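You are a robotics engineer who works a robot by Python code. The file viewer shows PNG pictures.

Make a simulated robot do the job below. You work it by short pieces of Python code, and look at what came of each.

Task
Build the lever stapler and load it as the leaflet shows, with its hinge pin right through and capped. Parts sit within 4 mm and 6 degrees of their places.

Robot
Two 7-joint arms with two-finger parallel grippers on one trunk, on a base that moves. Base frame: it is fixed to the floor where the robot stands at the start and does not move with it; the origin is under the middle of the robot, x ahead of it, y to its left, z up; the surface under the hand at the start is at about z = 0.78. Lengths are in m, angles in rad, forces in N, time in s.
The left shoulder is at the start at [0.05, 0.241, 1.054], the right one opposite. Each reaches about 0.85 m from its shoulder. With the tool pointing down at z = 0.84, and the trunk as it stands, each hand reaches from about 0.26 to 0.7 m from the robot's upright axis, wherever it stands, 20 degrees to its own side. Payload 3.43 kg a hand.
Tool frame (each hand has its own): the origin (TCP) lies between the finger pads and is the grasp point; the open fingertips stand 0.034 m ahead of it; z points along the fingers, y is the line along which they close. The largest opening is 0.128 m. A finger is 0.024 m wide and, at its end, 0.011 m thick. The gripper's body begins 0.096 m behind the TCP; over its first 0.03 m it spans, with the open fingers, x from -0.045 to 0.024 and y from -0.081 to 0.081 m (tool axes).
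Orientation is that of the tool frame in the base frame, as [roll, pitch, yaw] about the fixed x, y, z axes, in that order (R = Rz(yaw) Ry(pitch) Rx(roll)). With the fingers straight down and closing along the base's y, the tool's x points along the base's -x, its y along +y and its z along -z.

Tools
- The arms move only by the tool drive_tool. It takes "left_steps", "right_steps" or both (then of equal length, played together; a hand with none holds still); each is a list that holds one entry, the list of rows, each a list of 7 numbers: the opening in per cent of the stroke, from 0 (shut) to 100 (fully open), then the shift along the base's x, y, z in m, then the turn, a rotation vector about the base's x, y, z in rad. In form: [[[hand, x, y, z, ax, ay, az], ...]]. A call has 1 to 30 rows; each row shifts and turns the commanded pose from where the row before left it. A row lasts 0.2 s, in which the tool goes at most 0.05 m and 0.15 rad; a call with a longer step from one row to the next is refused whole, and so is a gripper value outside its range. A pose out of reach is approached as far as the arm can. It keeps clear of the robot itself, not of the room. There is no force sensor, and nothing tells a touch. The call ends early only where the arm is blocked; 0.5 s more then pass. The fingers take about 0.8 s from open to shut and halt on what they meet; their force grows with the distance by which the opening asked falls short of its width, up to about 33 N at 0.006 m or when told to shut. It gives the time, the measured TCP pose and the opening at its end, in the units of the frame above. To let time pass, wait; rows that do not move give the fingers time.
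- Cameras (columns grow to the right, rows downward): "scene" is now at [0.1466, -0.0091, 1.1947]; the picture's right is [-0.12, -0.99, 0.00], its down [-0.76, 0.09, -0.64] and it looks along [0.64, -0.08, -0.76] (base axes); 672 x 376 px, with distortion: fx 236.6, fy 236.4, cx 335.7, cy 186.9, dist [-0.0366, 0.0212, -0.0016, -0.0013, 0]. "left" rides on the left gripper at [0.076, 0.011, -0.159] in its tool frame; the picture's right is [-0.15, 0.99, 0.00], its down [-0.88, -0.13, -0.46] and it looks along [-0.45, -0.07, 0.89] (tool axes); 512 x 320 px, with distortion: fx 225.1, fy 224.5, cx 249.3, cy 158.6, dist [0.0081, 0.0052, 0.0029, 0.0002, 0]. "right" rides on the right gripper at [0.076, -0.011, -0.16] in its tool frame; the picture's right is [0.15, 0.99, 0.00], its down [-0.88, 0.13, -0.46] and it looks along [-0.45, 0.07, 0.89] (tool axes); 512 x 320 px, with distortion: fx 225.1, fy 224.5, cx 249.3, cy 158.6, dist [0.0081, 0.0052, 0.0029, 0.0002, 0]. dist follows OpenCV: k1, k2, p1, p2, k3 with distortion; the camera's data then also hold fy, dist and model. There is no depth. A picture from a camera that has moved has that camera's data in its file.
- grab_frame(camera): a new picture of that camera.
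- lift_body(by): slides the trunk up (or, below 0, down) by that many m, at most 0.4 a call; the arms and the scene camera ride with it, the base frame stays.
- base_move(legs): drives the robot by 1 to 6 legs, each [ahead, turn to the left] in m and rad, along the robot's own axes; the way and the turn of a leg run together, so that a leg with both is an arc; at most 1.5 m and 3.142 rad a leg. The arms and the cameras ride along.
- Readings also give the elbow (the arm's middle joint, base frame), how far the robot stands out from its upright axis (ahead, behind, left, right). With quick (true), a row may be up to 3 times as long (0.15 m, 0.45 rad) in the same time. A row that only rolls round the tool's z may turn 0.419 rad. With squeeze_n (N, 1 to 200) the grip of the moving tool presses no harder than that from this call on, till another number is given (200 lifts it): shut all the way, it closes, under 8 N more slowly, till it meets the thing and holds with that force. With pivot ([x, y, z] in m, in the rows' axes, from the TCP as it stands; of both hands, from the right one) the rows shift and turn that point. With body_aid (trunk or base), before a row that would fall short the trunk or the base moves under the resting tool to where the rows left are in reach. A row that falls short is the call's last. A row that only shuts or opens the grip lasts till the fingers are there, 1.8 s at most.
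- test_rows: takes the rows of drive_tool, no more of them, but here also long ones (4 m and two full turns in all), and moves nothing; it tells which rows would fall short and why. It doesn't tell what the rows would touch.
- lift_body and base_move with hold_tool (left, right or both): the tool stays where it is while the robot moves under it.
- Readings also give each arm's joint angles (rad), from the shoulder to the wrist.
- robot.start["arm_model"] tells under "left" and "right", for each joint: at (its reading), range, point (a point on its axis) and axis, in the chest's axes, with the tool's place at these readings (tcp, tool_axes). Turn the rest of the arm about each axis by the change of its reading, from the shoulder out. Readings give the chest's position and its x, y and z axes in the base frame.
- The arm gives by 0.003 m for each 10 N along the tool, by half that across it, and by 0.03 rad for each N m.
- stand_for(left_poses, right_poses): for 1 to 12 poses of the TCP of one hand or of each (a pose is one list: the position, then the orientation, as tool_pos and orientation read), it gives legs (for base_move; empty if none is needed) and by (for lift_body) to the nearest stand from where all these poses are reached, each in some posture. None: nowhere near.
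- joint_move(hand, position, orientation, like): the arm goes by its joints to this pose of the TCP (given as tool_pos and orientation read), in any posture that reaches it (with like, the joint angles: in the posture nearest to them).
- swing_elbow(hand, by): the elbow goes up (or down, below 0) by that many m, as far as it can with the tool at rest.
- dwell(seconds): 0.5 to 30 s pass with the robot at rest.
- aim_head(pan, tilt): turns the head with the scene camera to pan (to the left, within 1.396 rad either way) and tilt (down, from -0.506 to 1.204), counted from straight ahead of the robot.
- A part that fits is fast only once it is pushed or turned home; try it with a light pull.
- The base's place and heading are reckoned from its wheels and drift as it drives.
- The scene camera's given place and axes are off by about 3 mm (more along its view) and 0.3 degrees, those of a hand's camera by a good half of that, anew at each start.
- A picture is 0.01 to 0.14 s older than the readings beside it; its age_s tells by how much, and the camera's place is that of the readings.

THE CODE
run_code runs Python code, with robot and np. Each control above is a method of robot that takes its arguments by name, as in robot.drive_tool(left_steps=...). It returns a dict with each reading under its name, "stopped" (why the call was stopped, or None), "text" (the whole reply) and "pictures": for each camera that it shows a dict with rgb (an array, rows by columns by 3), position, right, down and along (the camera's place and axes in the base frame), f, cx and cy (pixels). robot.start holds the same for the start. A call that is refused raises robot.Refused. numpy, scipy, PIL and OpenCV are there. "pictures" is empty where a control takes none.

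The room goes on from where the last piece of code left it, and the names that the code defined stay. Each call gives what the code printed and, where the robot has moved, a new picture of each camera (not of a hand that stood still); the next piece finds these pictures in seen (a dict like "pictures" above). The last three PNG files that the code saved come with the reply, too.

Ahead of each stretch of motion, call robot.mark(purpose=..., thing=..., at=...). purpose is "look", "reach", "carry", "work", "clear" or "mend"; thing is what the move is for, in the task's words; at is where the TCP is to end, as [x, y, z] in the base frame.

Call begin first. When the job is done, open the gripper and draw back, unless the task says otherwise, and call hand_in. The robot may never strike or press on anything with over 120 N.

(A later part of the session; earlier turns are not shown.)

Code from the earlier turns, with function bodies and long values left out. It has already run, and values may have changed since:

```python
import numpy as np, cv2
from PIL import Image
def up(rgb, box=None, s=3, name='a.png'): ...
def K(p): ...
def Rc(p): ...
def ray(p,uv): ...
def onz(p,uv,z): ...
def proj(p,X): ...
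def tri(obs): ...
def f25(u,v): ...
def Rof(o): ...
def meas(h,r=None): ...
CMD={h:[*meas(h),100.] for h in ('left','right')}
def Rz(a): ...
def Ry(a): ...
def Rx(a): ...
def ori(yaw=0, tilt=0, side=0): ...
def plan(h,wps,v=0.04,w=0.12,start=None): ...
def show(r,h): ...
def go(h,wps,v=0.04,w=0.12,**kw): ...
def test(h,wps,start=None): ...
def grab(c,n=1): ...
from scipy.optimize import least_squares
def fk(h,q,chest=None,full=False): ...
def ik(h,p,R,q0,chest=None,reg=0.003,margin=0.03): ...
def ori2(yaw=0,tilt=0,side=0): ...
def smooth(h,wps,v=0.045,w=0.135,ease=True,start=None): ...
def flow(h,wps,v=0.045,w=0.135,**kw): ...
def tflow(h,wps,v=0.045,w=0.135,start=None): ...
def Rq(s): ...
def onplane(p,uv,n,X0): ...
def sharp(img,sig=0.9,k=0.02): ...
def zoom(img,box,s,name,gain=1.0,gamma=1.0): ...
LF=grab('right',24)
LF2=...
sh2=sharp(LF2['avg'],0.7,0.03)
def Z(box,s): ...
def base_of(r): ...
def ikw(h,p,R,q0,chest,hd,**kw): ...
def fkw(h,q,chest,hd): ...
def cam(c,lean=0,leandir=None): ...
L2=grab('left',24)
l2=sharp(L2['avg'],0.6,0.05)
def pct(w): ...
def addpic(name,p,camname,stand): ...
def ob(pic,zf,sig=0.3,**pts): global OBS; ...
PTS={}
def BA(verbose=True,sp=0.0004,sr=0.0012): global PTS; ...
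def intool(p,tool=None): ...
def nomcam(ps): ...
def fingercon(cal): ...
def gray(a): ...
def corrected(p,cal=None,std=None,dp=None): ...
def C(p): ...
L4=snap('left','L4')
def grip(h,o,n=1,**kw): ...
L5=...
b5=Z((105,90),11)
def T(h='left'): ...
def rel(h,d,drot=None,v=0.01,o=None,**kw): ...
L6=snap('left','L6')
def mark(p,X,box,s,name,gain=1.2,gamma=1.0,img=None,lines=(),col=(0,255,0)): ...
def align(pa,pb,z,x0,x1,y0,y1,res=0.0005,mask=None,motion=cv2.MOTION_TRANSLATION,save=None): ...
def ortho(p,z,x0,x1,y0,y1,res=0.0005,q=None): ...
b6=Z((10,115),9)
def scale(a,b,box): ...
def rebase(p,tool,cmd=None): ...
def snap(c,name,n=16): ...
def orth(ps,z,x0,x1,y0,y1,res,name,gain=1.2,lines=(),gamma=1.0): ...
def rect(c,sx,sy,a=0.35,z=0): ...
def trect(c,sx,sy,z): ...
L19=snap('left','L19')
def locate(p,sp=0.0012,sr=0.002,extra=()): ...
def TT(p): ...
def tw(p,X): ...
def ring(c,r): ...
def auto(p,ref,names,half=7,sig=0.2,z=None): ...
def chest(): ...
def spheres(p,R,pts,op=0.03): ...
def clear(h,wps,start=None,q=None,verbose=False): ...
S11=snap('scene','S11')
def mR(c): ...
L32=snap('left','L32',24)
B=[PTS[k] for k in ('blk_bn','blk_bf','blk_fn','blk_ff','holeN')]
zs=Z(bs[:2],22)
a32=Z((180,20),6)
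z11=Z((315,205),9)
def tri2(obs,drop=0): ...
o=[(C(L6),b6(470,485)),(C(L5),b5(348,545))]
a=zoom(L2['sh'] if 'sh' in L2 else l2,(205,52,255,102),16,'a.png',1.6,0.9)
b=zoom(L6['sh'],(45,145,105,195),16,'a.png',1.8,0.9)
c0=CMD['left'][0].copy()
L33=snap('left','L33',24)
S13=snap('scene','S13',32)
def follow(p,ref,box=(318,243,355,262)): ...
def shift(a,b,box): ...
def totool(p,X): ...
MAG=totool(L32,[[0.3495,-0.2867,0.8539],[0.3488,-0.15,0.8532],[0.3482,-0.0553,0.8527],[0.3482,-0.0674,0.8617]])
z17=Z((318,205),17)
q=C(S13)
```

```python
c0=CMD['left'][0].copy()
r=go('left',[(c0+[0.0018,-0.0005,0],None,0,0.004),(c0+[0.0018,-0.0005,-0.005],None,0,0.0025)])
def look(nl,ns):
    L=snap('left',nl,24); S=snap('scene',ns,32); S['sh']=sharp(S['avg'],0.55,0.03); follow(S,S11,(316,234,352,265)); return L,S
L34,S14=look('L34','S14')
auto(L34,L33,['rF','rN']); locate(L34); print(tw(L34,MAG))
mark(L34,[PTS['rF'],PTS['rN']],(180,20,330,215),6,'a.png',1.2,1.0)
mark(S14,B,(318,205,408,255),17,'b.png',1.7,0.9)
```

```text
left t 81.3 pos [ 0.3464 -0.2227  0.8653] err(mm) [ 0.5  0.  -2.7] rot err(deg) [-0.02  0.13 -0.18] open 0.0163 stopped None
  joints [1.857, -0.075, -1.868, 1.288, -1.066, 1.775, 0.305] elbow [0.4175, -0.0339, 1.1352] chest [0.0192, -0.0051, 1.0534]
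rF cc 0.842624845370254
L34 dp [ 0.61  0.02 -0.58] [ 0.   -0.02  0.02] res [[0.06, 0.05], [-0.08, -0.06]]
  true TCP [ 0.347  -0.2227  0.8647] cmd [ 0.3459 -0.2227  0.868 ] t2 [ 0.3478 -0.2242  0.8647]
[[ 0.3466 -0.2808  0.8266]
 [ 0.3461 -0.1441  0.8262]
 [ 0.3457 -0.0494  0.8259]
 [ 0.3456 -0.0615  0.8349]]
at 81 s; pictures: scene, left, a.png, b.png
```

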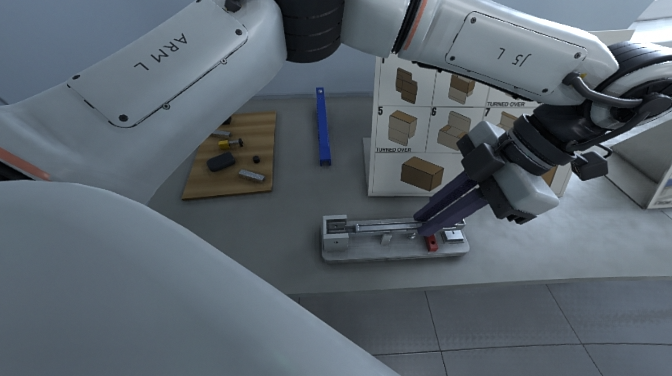

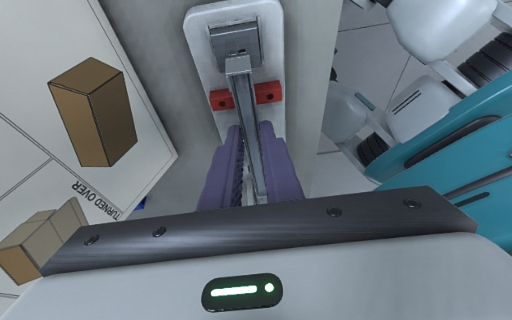

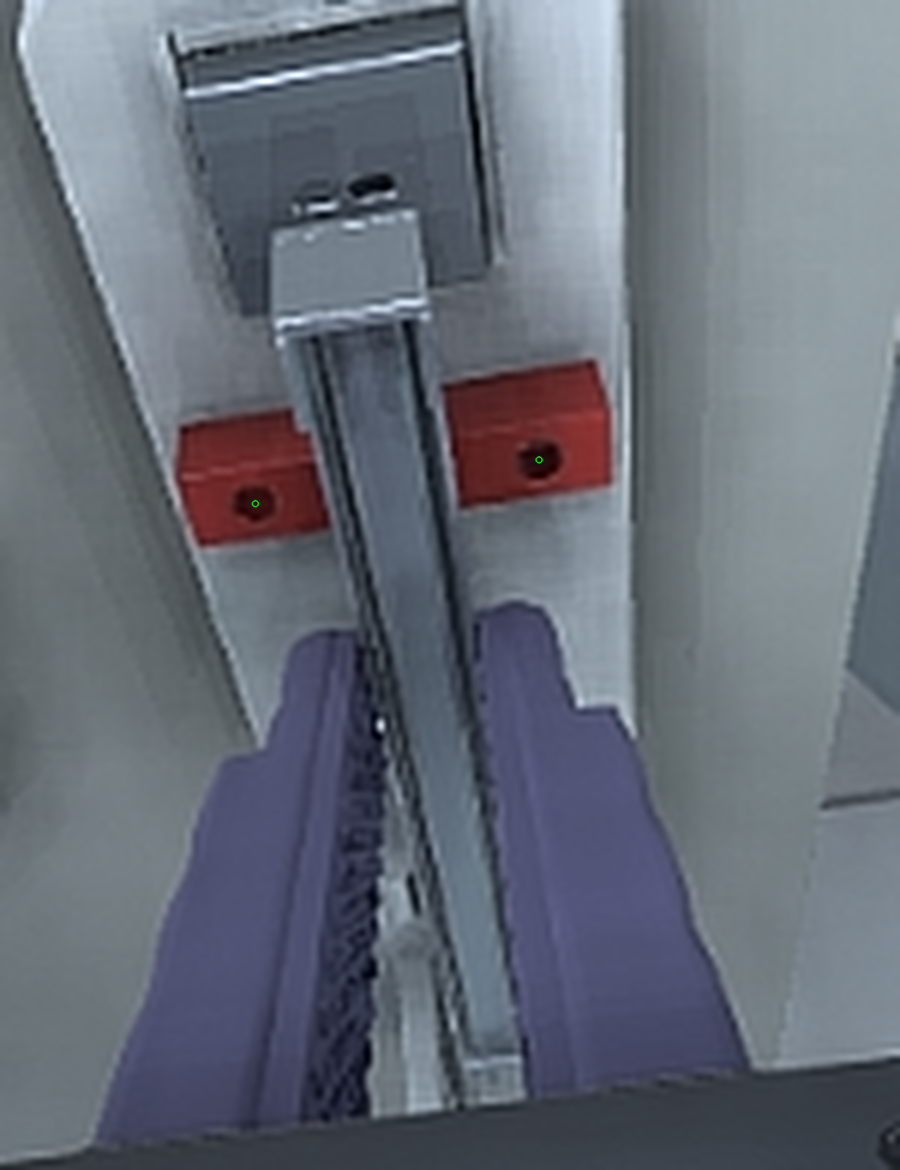

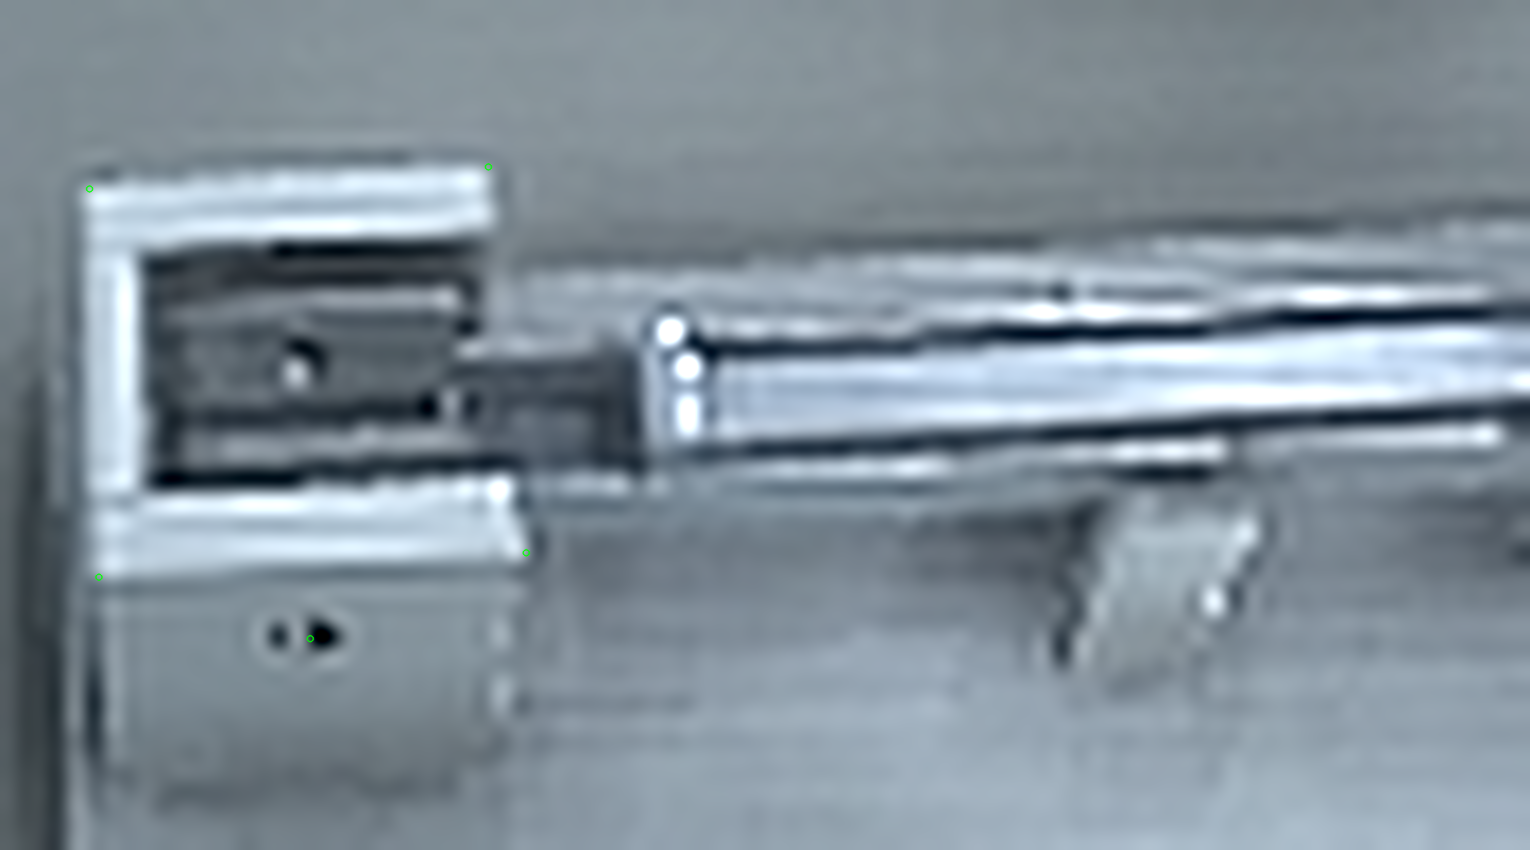

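```python
r=rel('left',[0.0001,0.0002,-0.0065],v=0.0022)
L35,S15=look('L35','S15')
auto(L35,L33,['rF','rN']); locate(L35); print(tw(L35,MAG))
print('nose shift',shift(L34['avg'],L35['avg'],(224,66,254,80)),'rear',shift(L34['avg'],L35['avg'],(257,190,268,200)))
mark(L35,[PTS['rF'],PTS['rN']],(180,20,330,215),6,'a.png',1.2,1.0)
mark(S15,B,(318,205,408,255),17,'b.png',1.7,0.9)
```

```text
left t 82.2 pos [ 0.3477 -0.2219  0.8611] err(mm) [ 1.7  0.6 -0.4] rot err(deg) [ 0.09  0.14 -0.07] open 0.0163 stopped None
  joints [1.866, -0.082, -1.895, 1.288, -1.049, 1.752, 0.297] elbow [0.4147, -0.0368, 1.1346] chest [0.0191, -0.0051, 1.0529]
rN cc 0.8462511341679776
L35 dp [-0.13 -0.23 -1.26] [-0.    0.02 -0.02] res [[0.09, -0.12], [-0.09, 0.09]]
  true TCP [ 0.3469 -0.2224  0.8597] cmd [ 0.346  -0.2225  0.8615] t2 [ 0.3466 -0.2227  0.8601]
[[ 0.3466 -0.2805  0.8215]
 [ 0.3459 -0.1438  0.8213]
 [ 0.3453 -0.049   0.8211]
 [ 0.3452 -0.0612  0.8301]]
nose shift [-0.0726 -0.1991] rear [0.1458 0.0603]
at 82 s; pictures: scene, left, a.png, b.png
```

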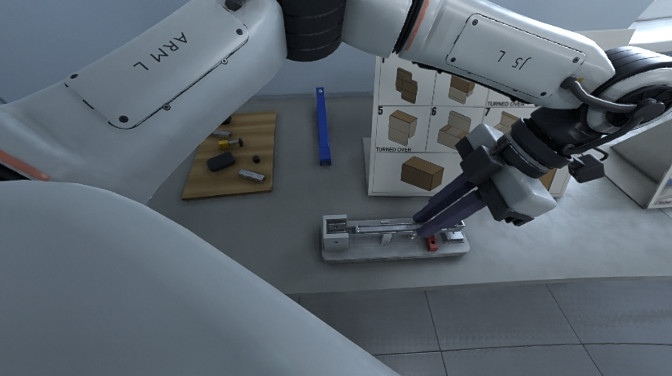

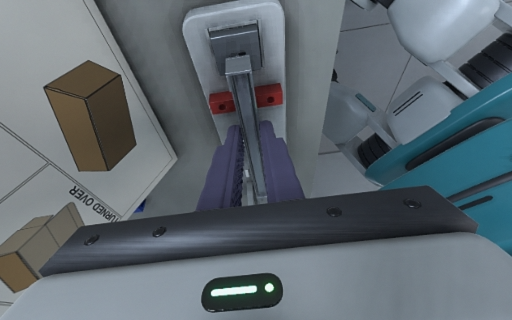

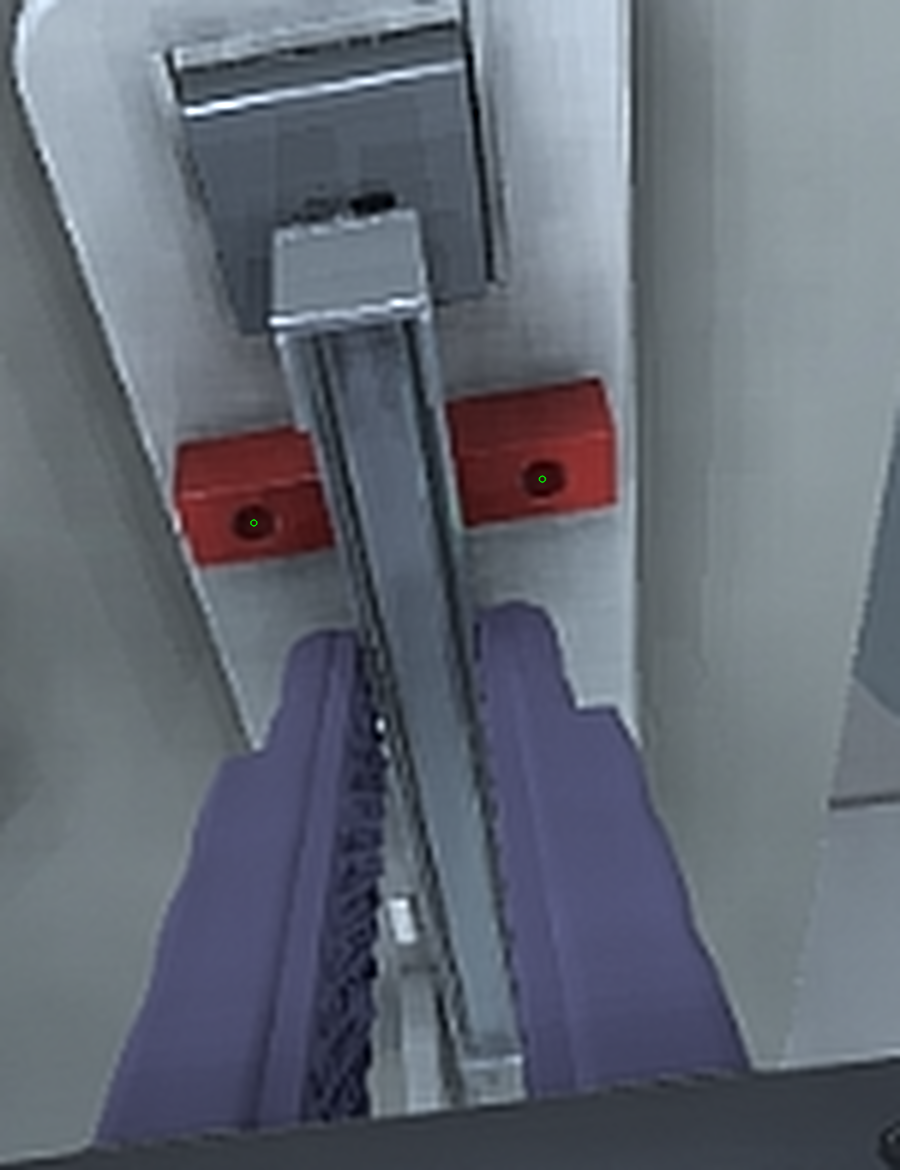

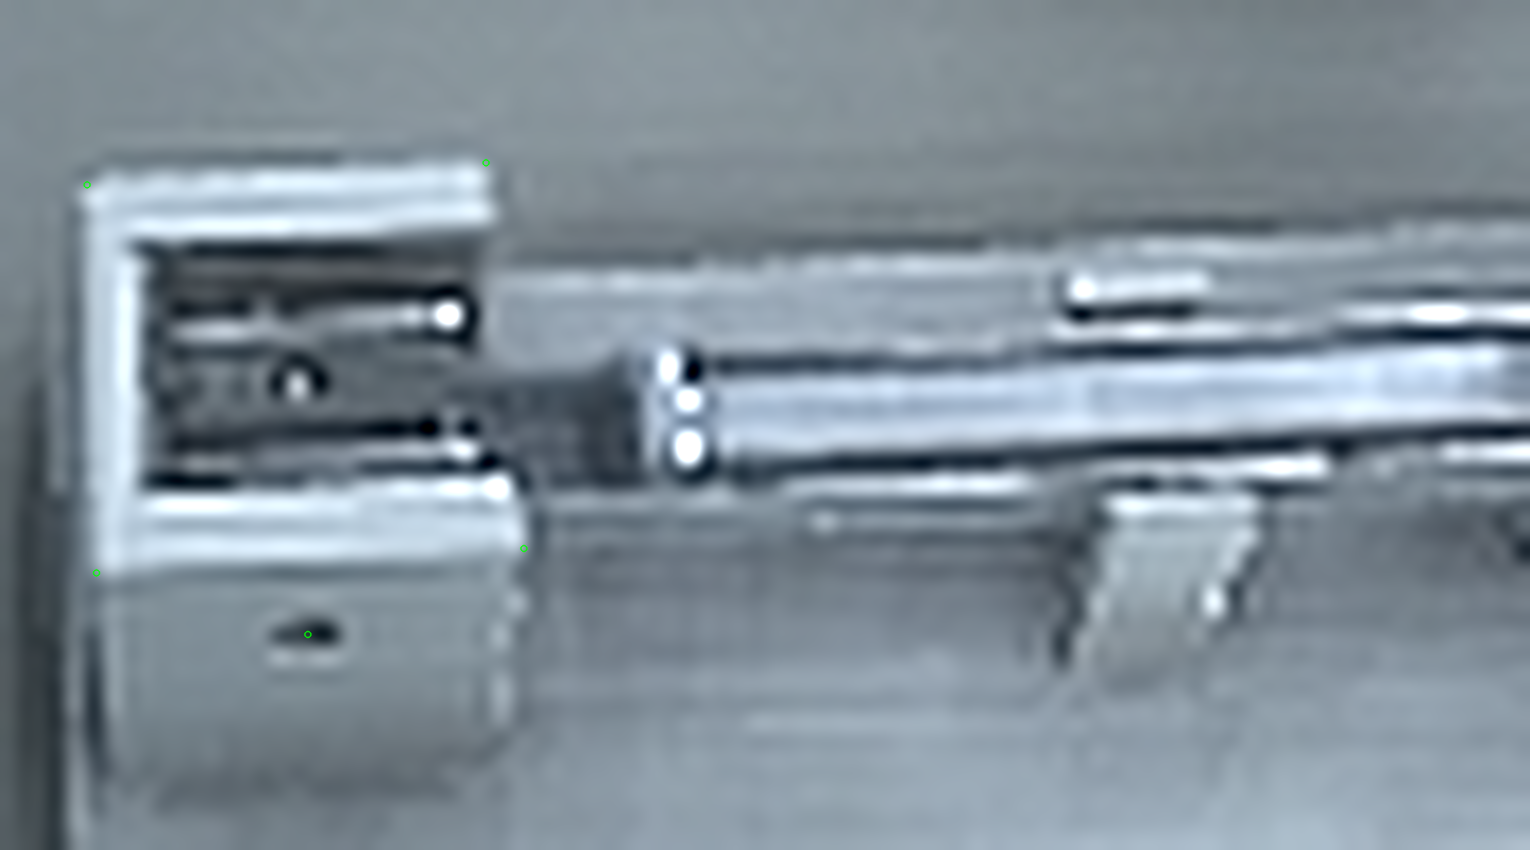

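```python
r=rel('left',[0,0,-0.002],v=0.002)
L36,S16=look('L36','S16')
auto(L36,L33,['rF','rN']); locate(L36); print(tw(L36,MAG))
print('nose shift',shift(L34['avg'],L36['avg'],(224,66,254,80)),'rear',shift(L34['avg'],L36['avg'],(257,190,268,200)))
print('lug',shift(S15['avg'],S16['avg'],(327,222,347,232)),'mid',shift(S15['avg'],S16['avg'],(362,223,378,236)),'front',shift(S15['avg'],S16['avg'],(396,221,412,234)),'base',shift(S15['avg'],S16['avg'],(316,234,352,265)))
mark(S16,B,(318,205,408,255),17,'b.png',1.7,0.9)
```

```text
left t 82.6 pos [ 0.3477 -0.222   0.861 ] err(mm) [1.7 0.5 1.5] rot err(deg) [ 0.21  0.14 -0.07] open 0.0163 stopped None
  joints [1.866, -0.084, -1.895, 1.285, -1.049, 1.754, 0.295] elbow [0.4147, -0.0368, 1.1346] chest [0.0189, -0.0049, 1.053]
rN cc 0.8290137151953956
L36 dp [-0.12 -0.05 -0.58] [ 0.    0.03 -0.03] res [[0.03, -0.15], [-0.03, 0.14]]
  true TCP [ 0.3469 -0.2223  0.8593] cmd [ 0.346  -0.2225  0.8595] t2 [ 0.3466 -0.2228  0.86  ]
[[ 0.3466 -0.2803  0.821 ]
 [ 0.3459 -0.1436  0.821 ]
 [ 0.3453 -0.0489  0.821 ]
 [ 0.3453 -0.061   0.8299]]
nose shift [-0.0819 -0.2207] rear [ 0.147  -0.0254]
lug [-0.183 -0.113] mid [-0.3382  0.0107] front [0.0868 0.0235] base [ 0.023  -0.0233]
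at 83 s; pictures: scene, b.png
```

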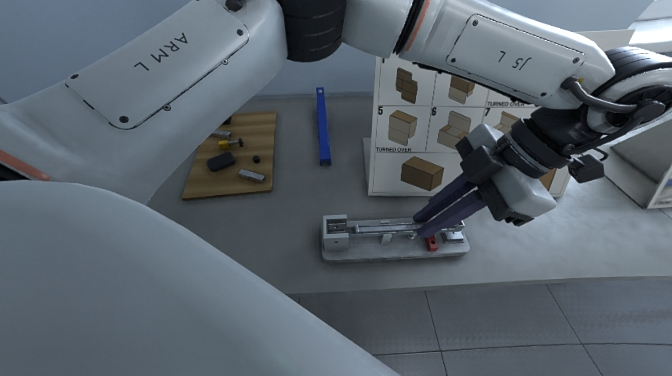

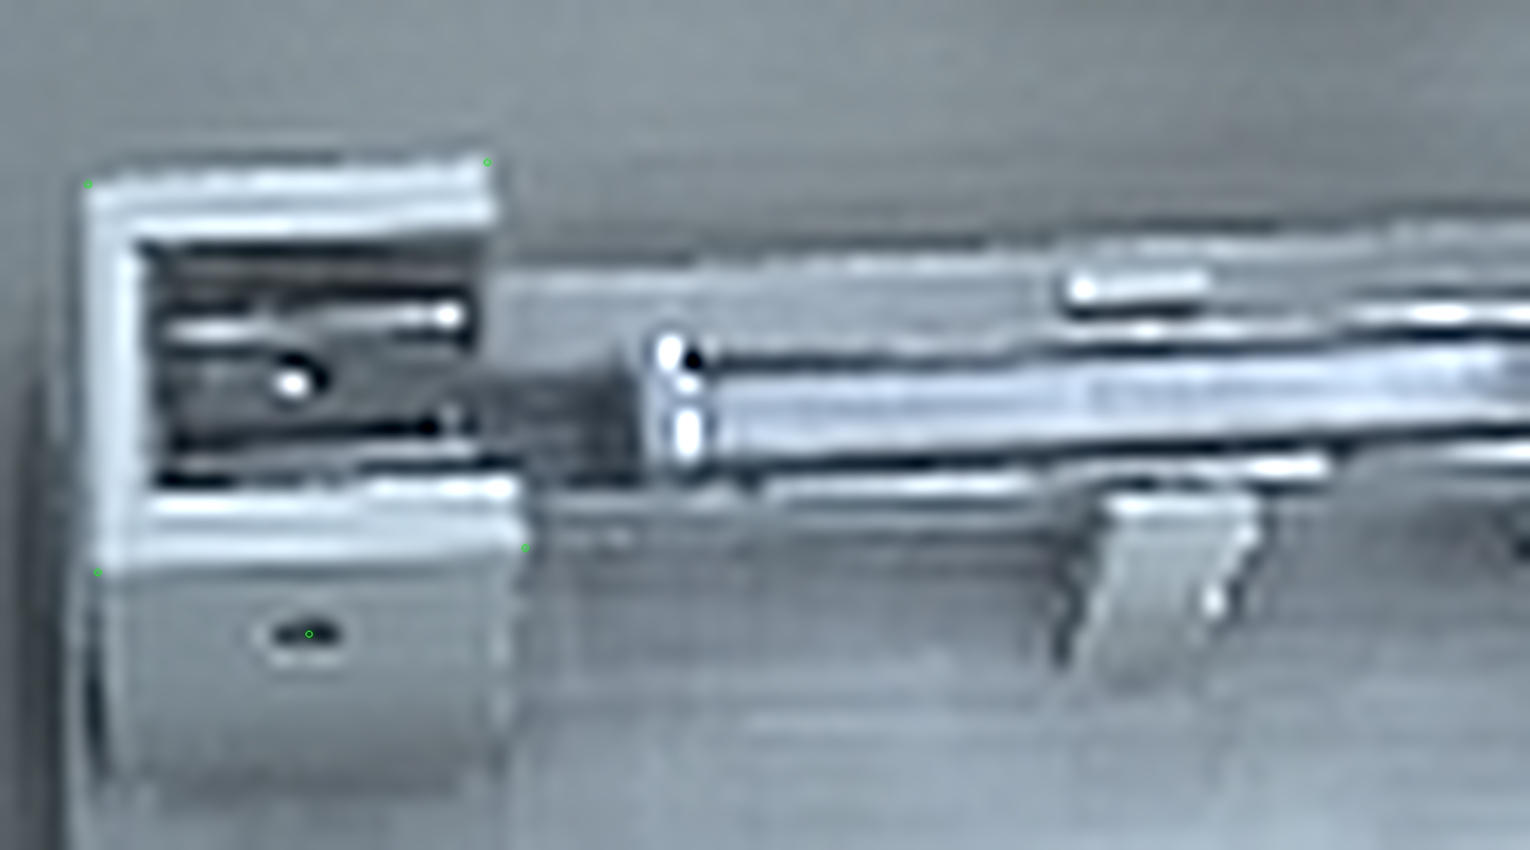

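```python
robot.mark(purpose="clear", thing="magazine", at=[0.35,-0.175,0.895])
c0=CMD['left'][0].copy()
r=go('left',[(c0+[0,0,0.0028],None,0),(None,None,pct(0.034)),(None,None,None)])
W=[(c0+[0,-0.004,0.025],None,pct(0.05)),((0.352,-0.175,0.895),cam(-89.65),pct(0.05))]
t=tflow('left',W,v=0.03)
r=flow('left',W,v=0.03)
L37,S17=look('L37','S17')
mark(L37,[PTS['rF'],PTS['rN']],(180,0,330,215),6,'a.png',1.2,1.0)
mark(S17,B,(318,205,478,265),10,'b.png',1.5,0.9)
```

```text
left t 83.7 pos [ 0.3476 -0.2221  0.861 ] err(mm) [ 1.6  0.4 -1.3] rot err(deg) [ 0.21  0.14 -0.07] open 0.034 stopped None
  joints [1.866, -0.084, -1.895, 1.285, -1.049, 1.756, 0.297] elbow [0.415, -0.0352, 1.1367] chest [0.0192, -0.0051, 1.0528]
5 rows
every row is in reach
left t 85.2 pos [ 0.3521 -0.173   0.8924] err(mm) [ 0.1  2.  -2.6] rot err(deg) [-0.34  0.09 -0.3 ] open 0.0501 stopped None
  joints [2.005, 0.389, -1.785, 1.929, -1.208, 1.395, 0.489] elbow [0.4742, 0.0972, 1.1729] chest [0.0191, -0.0053, 1.0529]
at 85 s; pictures: scene, left, a.png, b.png
```

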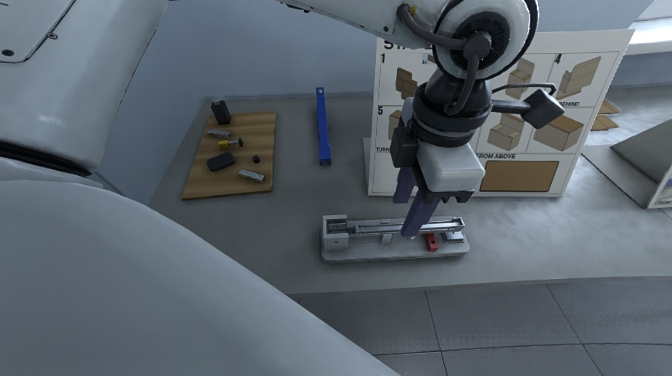

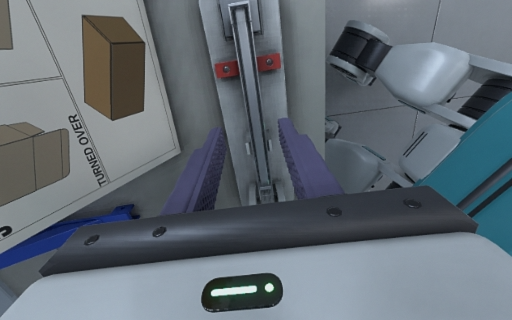

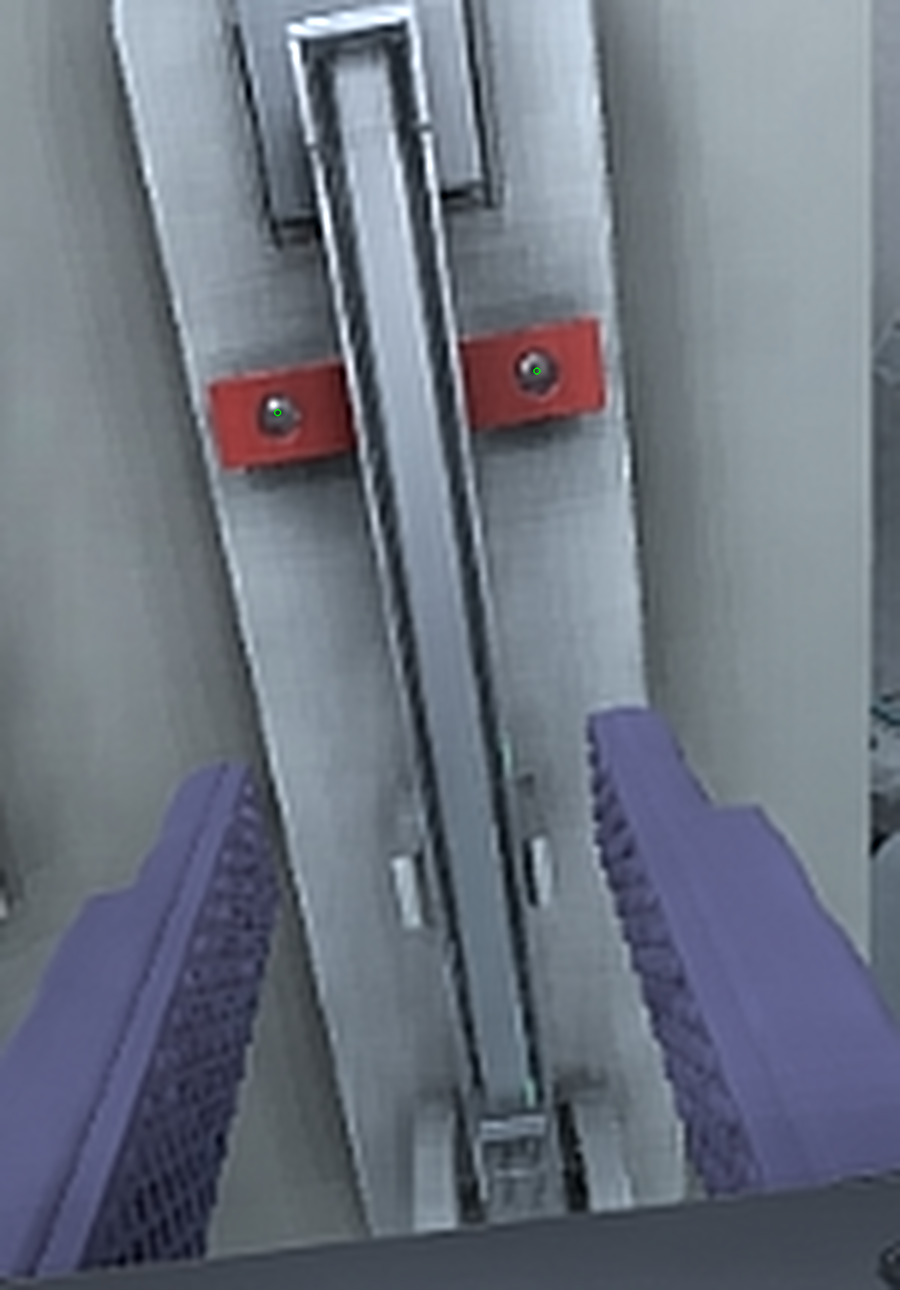

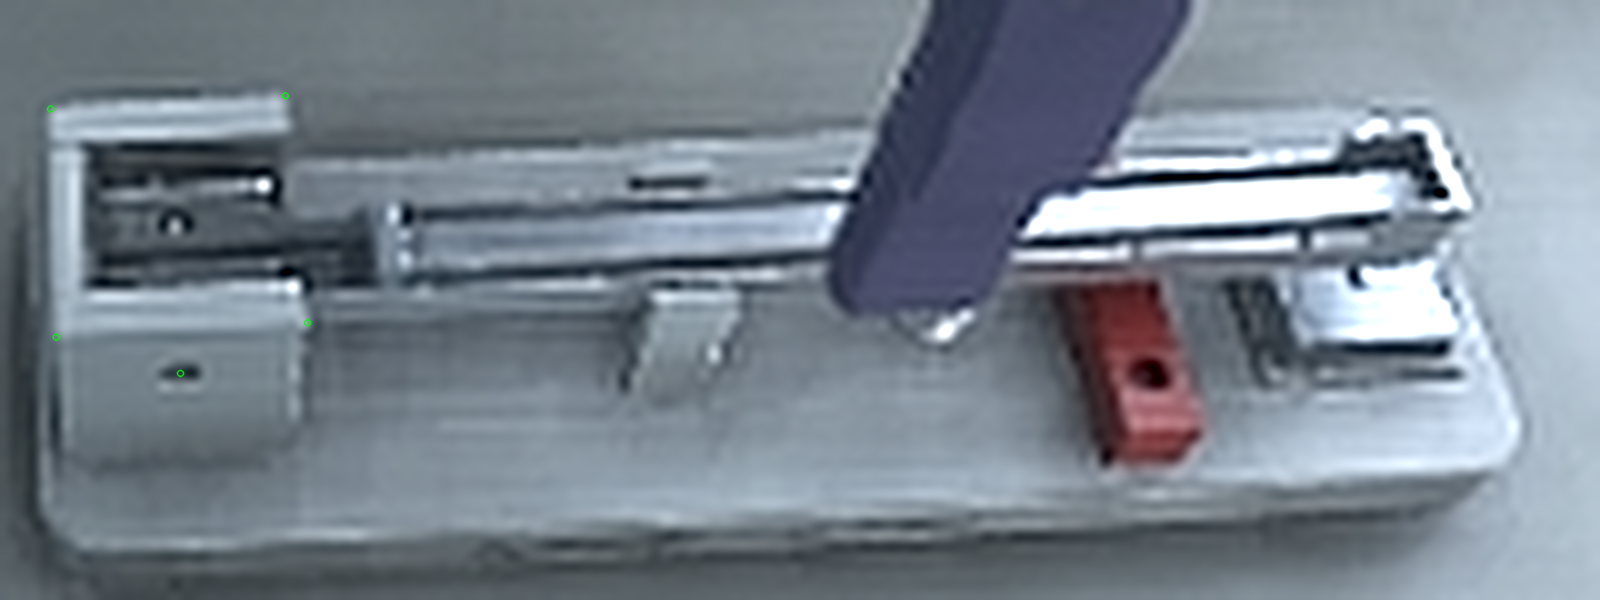

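```python
a37=Z((180,0),6); z10=Z((318,205),10)
ob('L37',a37,rF=(279,415),rN=(536,371),sig=0.25); locate(L37)
zoom(L37['sh'],(222,0,262,40),24,'a.png',1.1,1.0)
zoom(L37['sh'],(243,165,290,207),22,'b.png',1.5,1.0)
q=C(L37)
print('nose top',tri([(q,a37(289,25)),(C(L36),a32(275,320))]),tri([(q,a37(411,7)),(C(L36),a32(429,301))]))
print('cross',tri([(q,a37(512,1128)),(C(S17),z10(395,240))]),tri([(q,a37(512,1128)),(C(L36),a32(497,1062))]))
def xline(obs): return tri2(obs,drop=1)
print('near wall top (x,z)',xline([(q,a37(474,500)),(C(S17),z10(1060,256))]),'rail near edge',xline([(q,a37(452,500)),(C(S17),z10(1100,226))]),'rail far edge',xline([(q,a37(397,500)),(C(S17),z10(1100,186))]))
orth([L37],0.831,0.325,0.370,-0.29,-0.09,0.00012,'c.png',1.2,[[(0.3457+0.0063*(-(y+0.06)),y) for y in (-0.09,-0.29)]])
```

```text
L37 dp [ 0.11 -0.29  0.42] [-0.01  0.   -0.04] res [[-0.15, -0.2], [0.14, 0.19]]
  true TCP [ 0.3522 -0.1733  0.8928] cmd [ 0.352 -0.175  0.895] t2 [ 0.3519 -0.1742  0.8929]
nose top (array([ 0.3553, -0.279 ,  0.8378]), [array([ 0.09, -0.  ]), array([-0.1 ,  0.01])]) (array([ 0.3387, -0.2785,  0.8381]), [array([ 0.43, -0.06]), array([-0.52,  0.07])])
cross (array([ 0.3456, -0.0978,  0.8353]), [array([ 0.64, -0.64]), array([-0.35, -0.53])]) (array([ 0.3461, -0.0963,  0.8342]), [array([ 0.28, -0.03]), array([-0.25,  0.03])])
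near wall top (x,z) [0.3386 0.8296] rail near edge [0.3421 0.8331] rail far edge [0.3507 0.8314]
at 85 s; pictures: a.png, b.png, c.png
```

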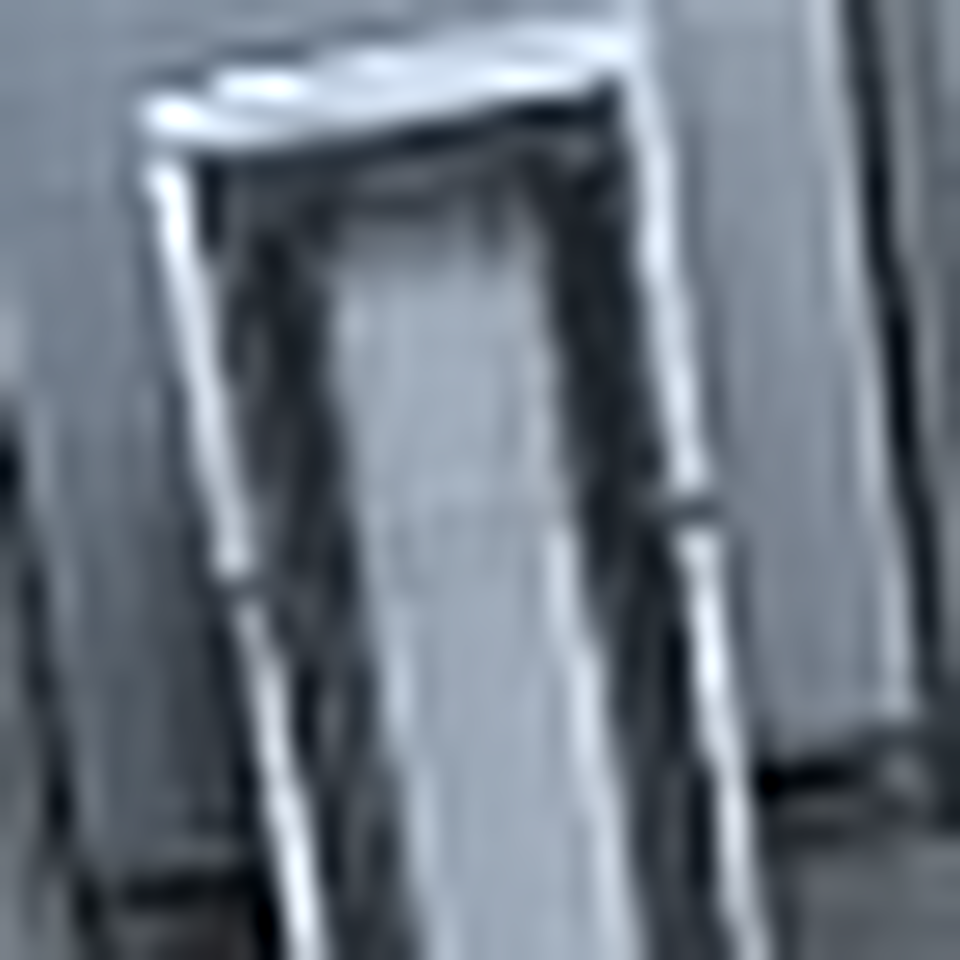

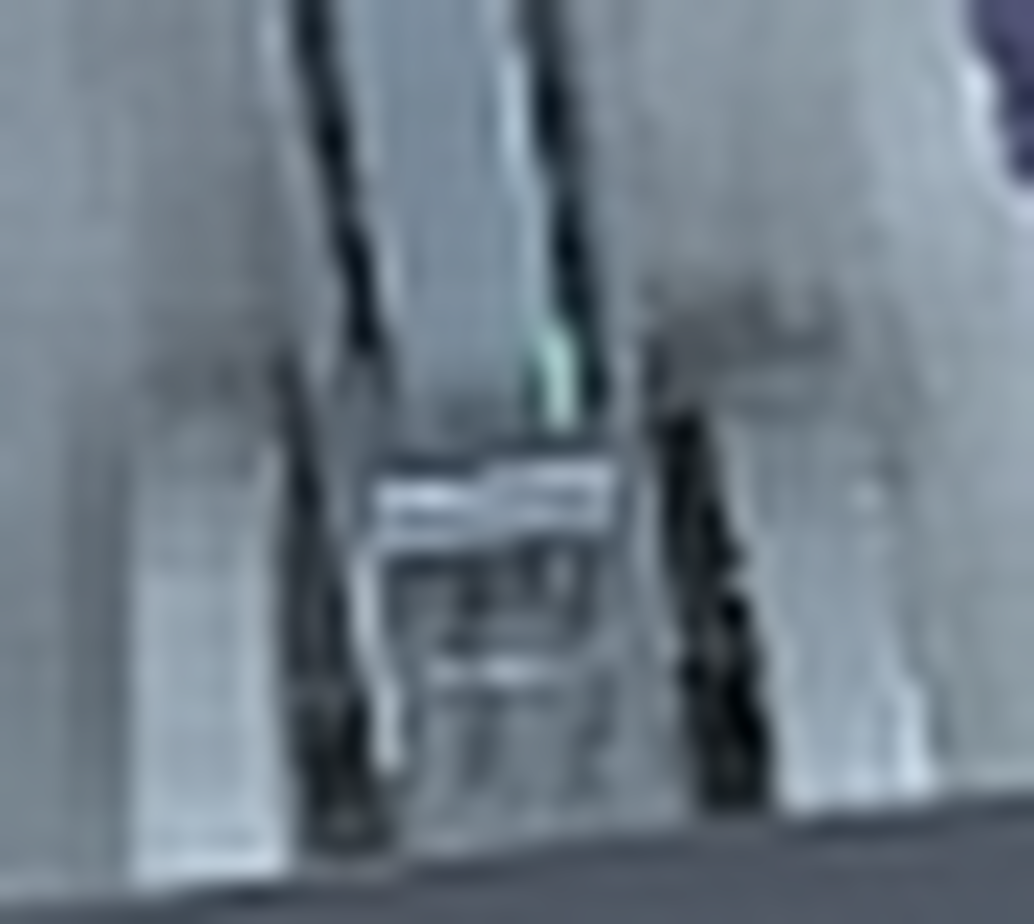

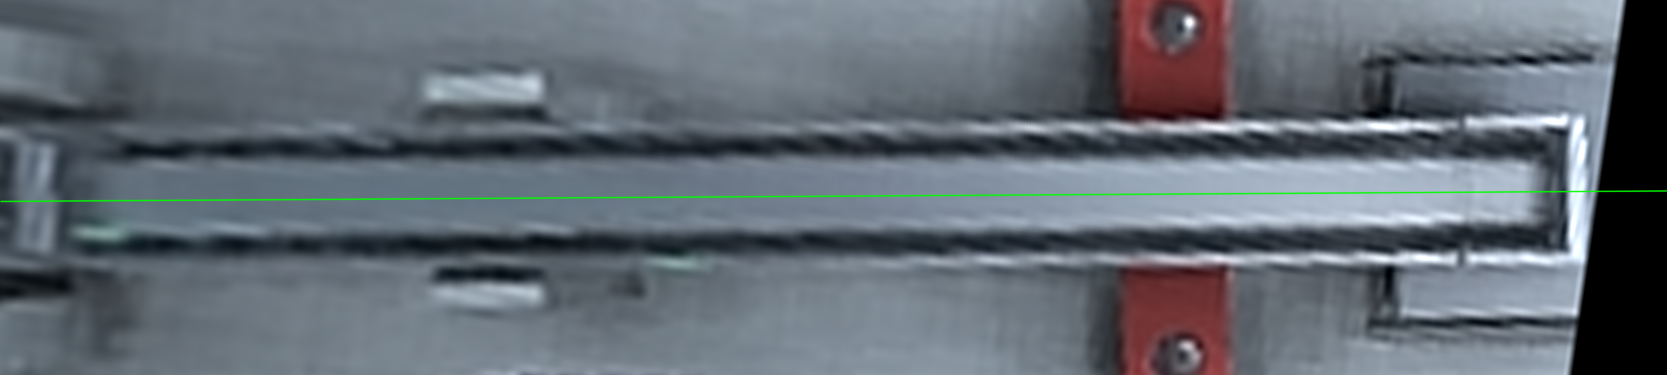

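```python
zn=Z((222,0),24); zr_=Z((243,165),22); q=C(L37)
print('nose inner',[onz(q,zn(*uv),0.838) for uv in [(220,150),(600,92)]],'outer',[onz(q,zn(*uv),0.838) for uv in [(220,75),(600,18)]],'cheek end',[onz(q,zn(*uv),0.838) for uv in [(235,580),(690,497)]])
print('cross front',[onz(q,zr_(*uv),0.835) for uv in [(380,480),(610,458)]],'back',[onz(q,zr_(*uv),0.835) for uv in [(380,545),(610,523)]])
for a,b in [('s1a','s1b'),('s1d','s1c'),('s2a','s2d'),('s2b','s2c'),('y1','y2'),('y3','y4'),('y1','y4'),('y2','y3'),('s1a','s1d'),('s2a','s2b')]: print(a,b,round(np.linalg.norm(PTS[a]-PTS[b])*1000,1))
a=zoom(L19['sh'],(350,62,410,142),11,'a.png',1.9,0.8)
b=zoom(L4['sh'],(95,112,160,192),11,'a.png',1.9,0.8)
Image.fromarray(np.hstack([a,b])).save('a.png')
zoom(sharp(LF2['avg'],0.7,0.03),(130,0,245,62),14,'b.png',1.25,1.0)
zoom(sharp(LF2['avg'],0.7,0.03),(238,0,325,60),18,'c.png',1.25,1.0)
```

```text
nose inner [array([ 0.3533, -0.2773,  0.838 ]), array([ 0.3405, -0.277 ,  0.838 ])] outer [array([ 0.3529, -0.2793,  0.838 ]), array([ 0.3402, -0.279 ,  0.838 ])] cheek end [array([ 0.355 , -0.2651,  0.838 ]), array([ 0.3392, -0.2652,  0.838 ])]
cross front [array([ 0.3522, -0.0994,  0.835 ]), array([ 0.34  , -0.0991,  0.835 ])] back [array([ 0.3527, -0.0953,  0.835 ]), array([ 0.3404, -0.0949,  0.835 ])]
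s1a s1b 60.6
s1d s1c 60.2
s2a s2d 61.1
s2b s2c 61.1
y1 y2 22.4
y3 y4 22.5
y1 y4 13.1
y2 y3 12.6
s1a s1d 13.1
s2a s2b 12.7
at 85 s; pictures: a.png, b.png, c.png
```

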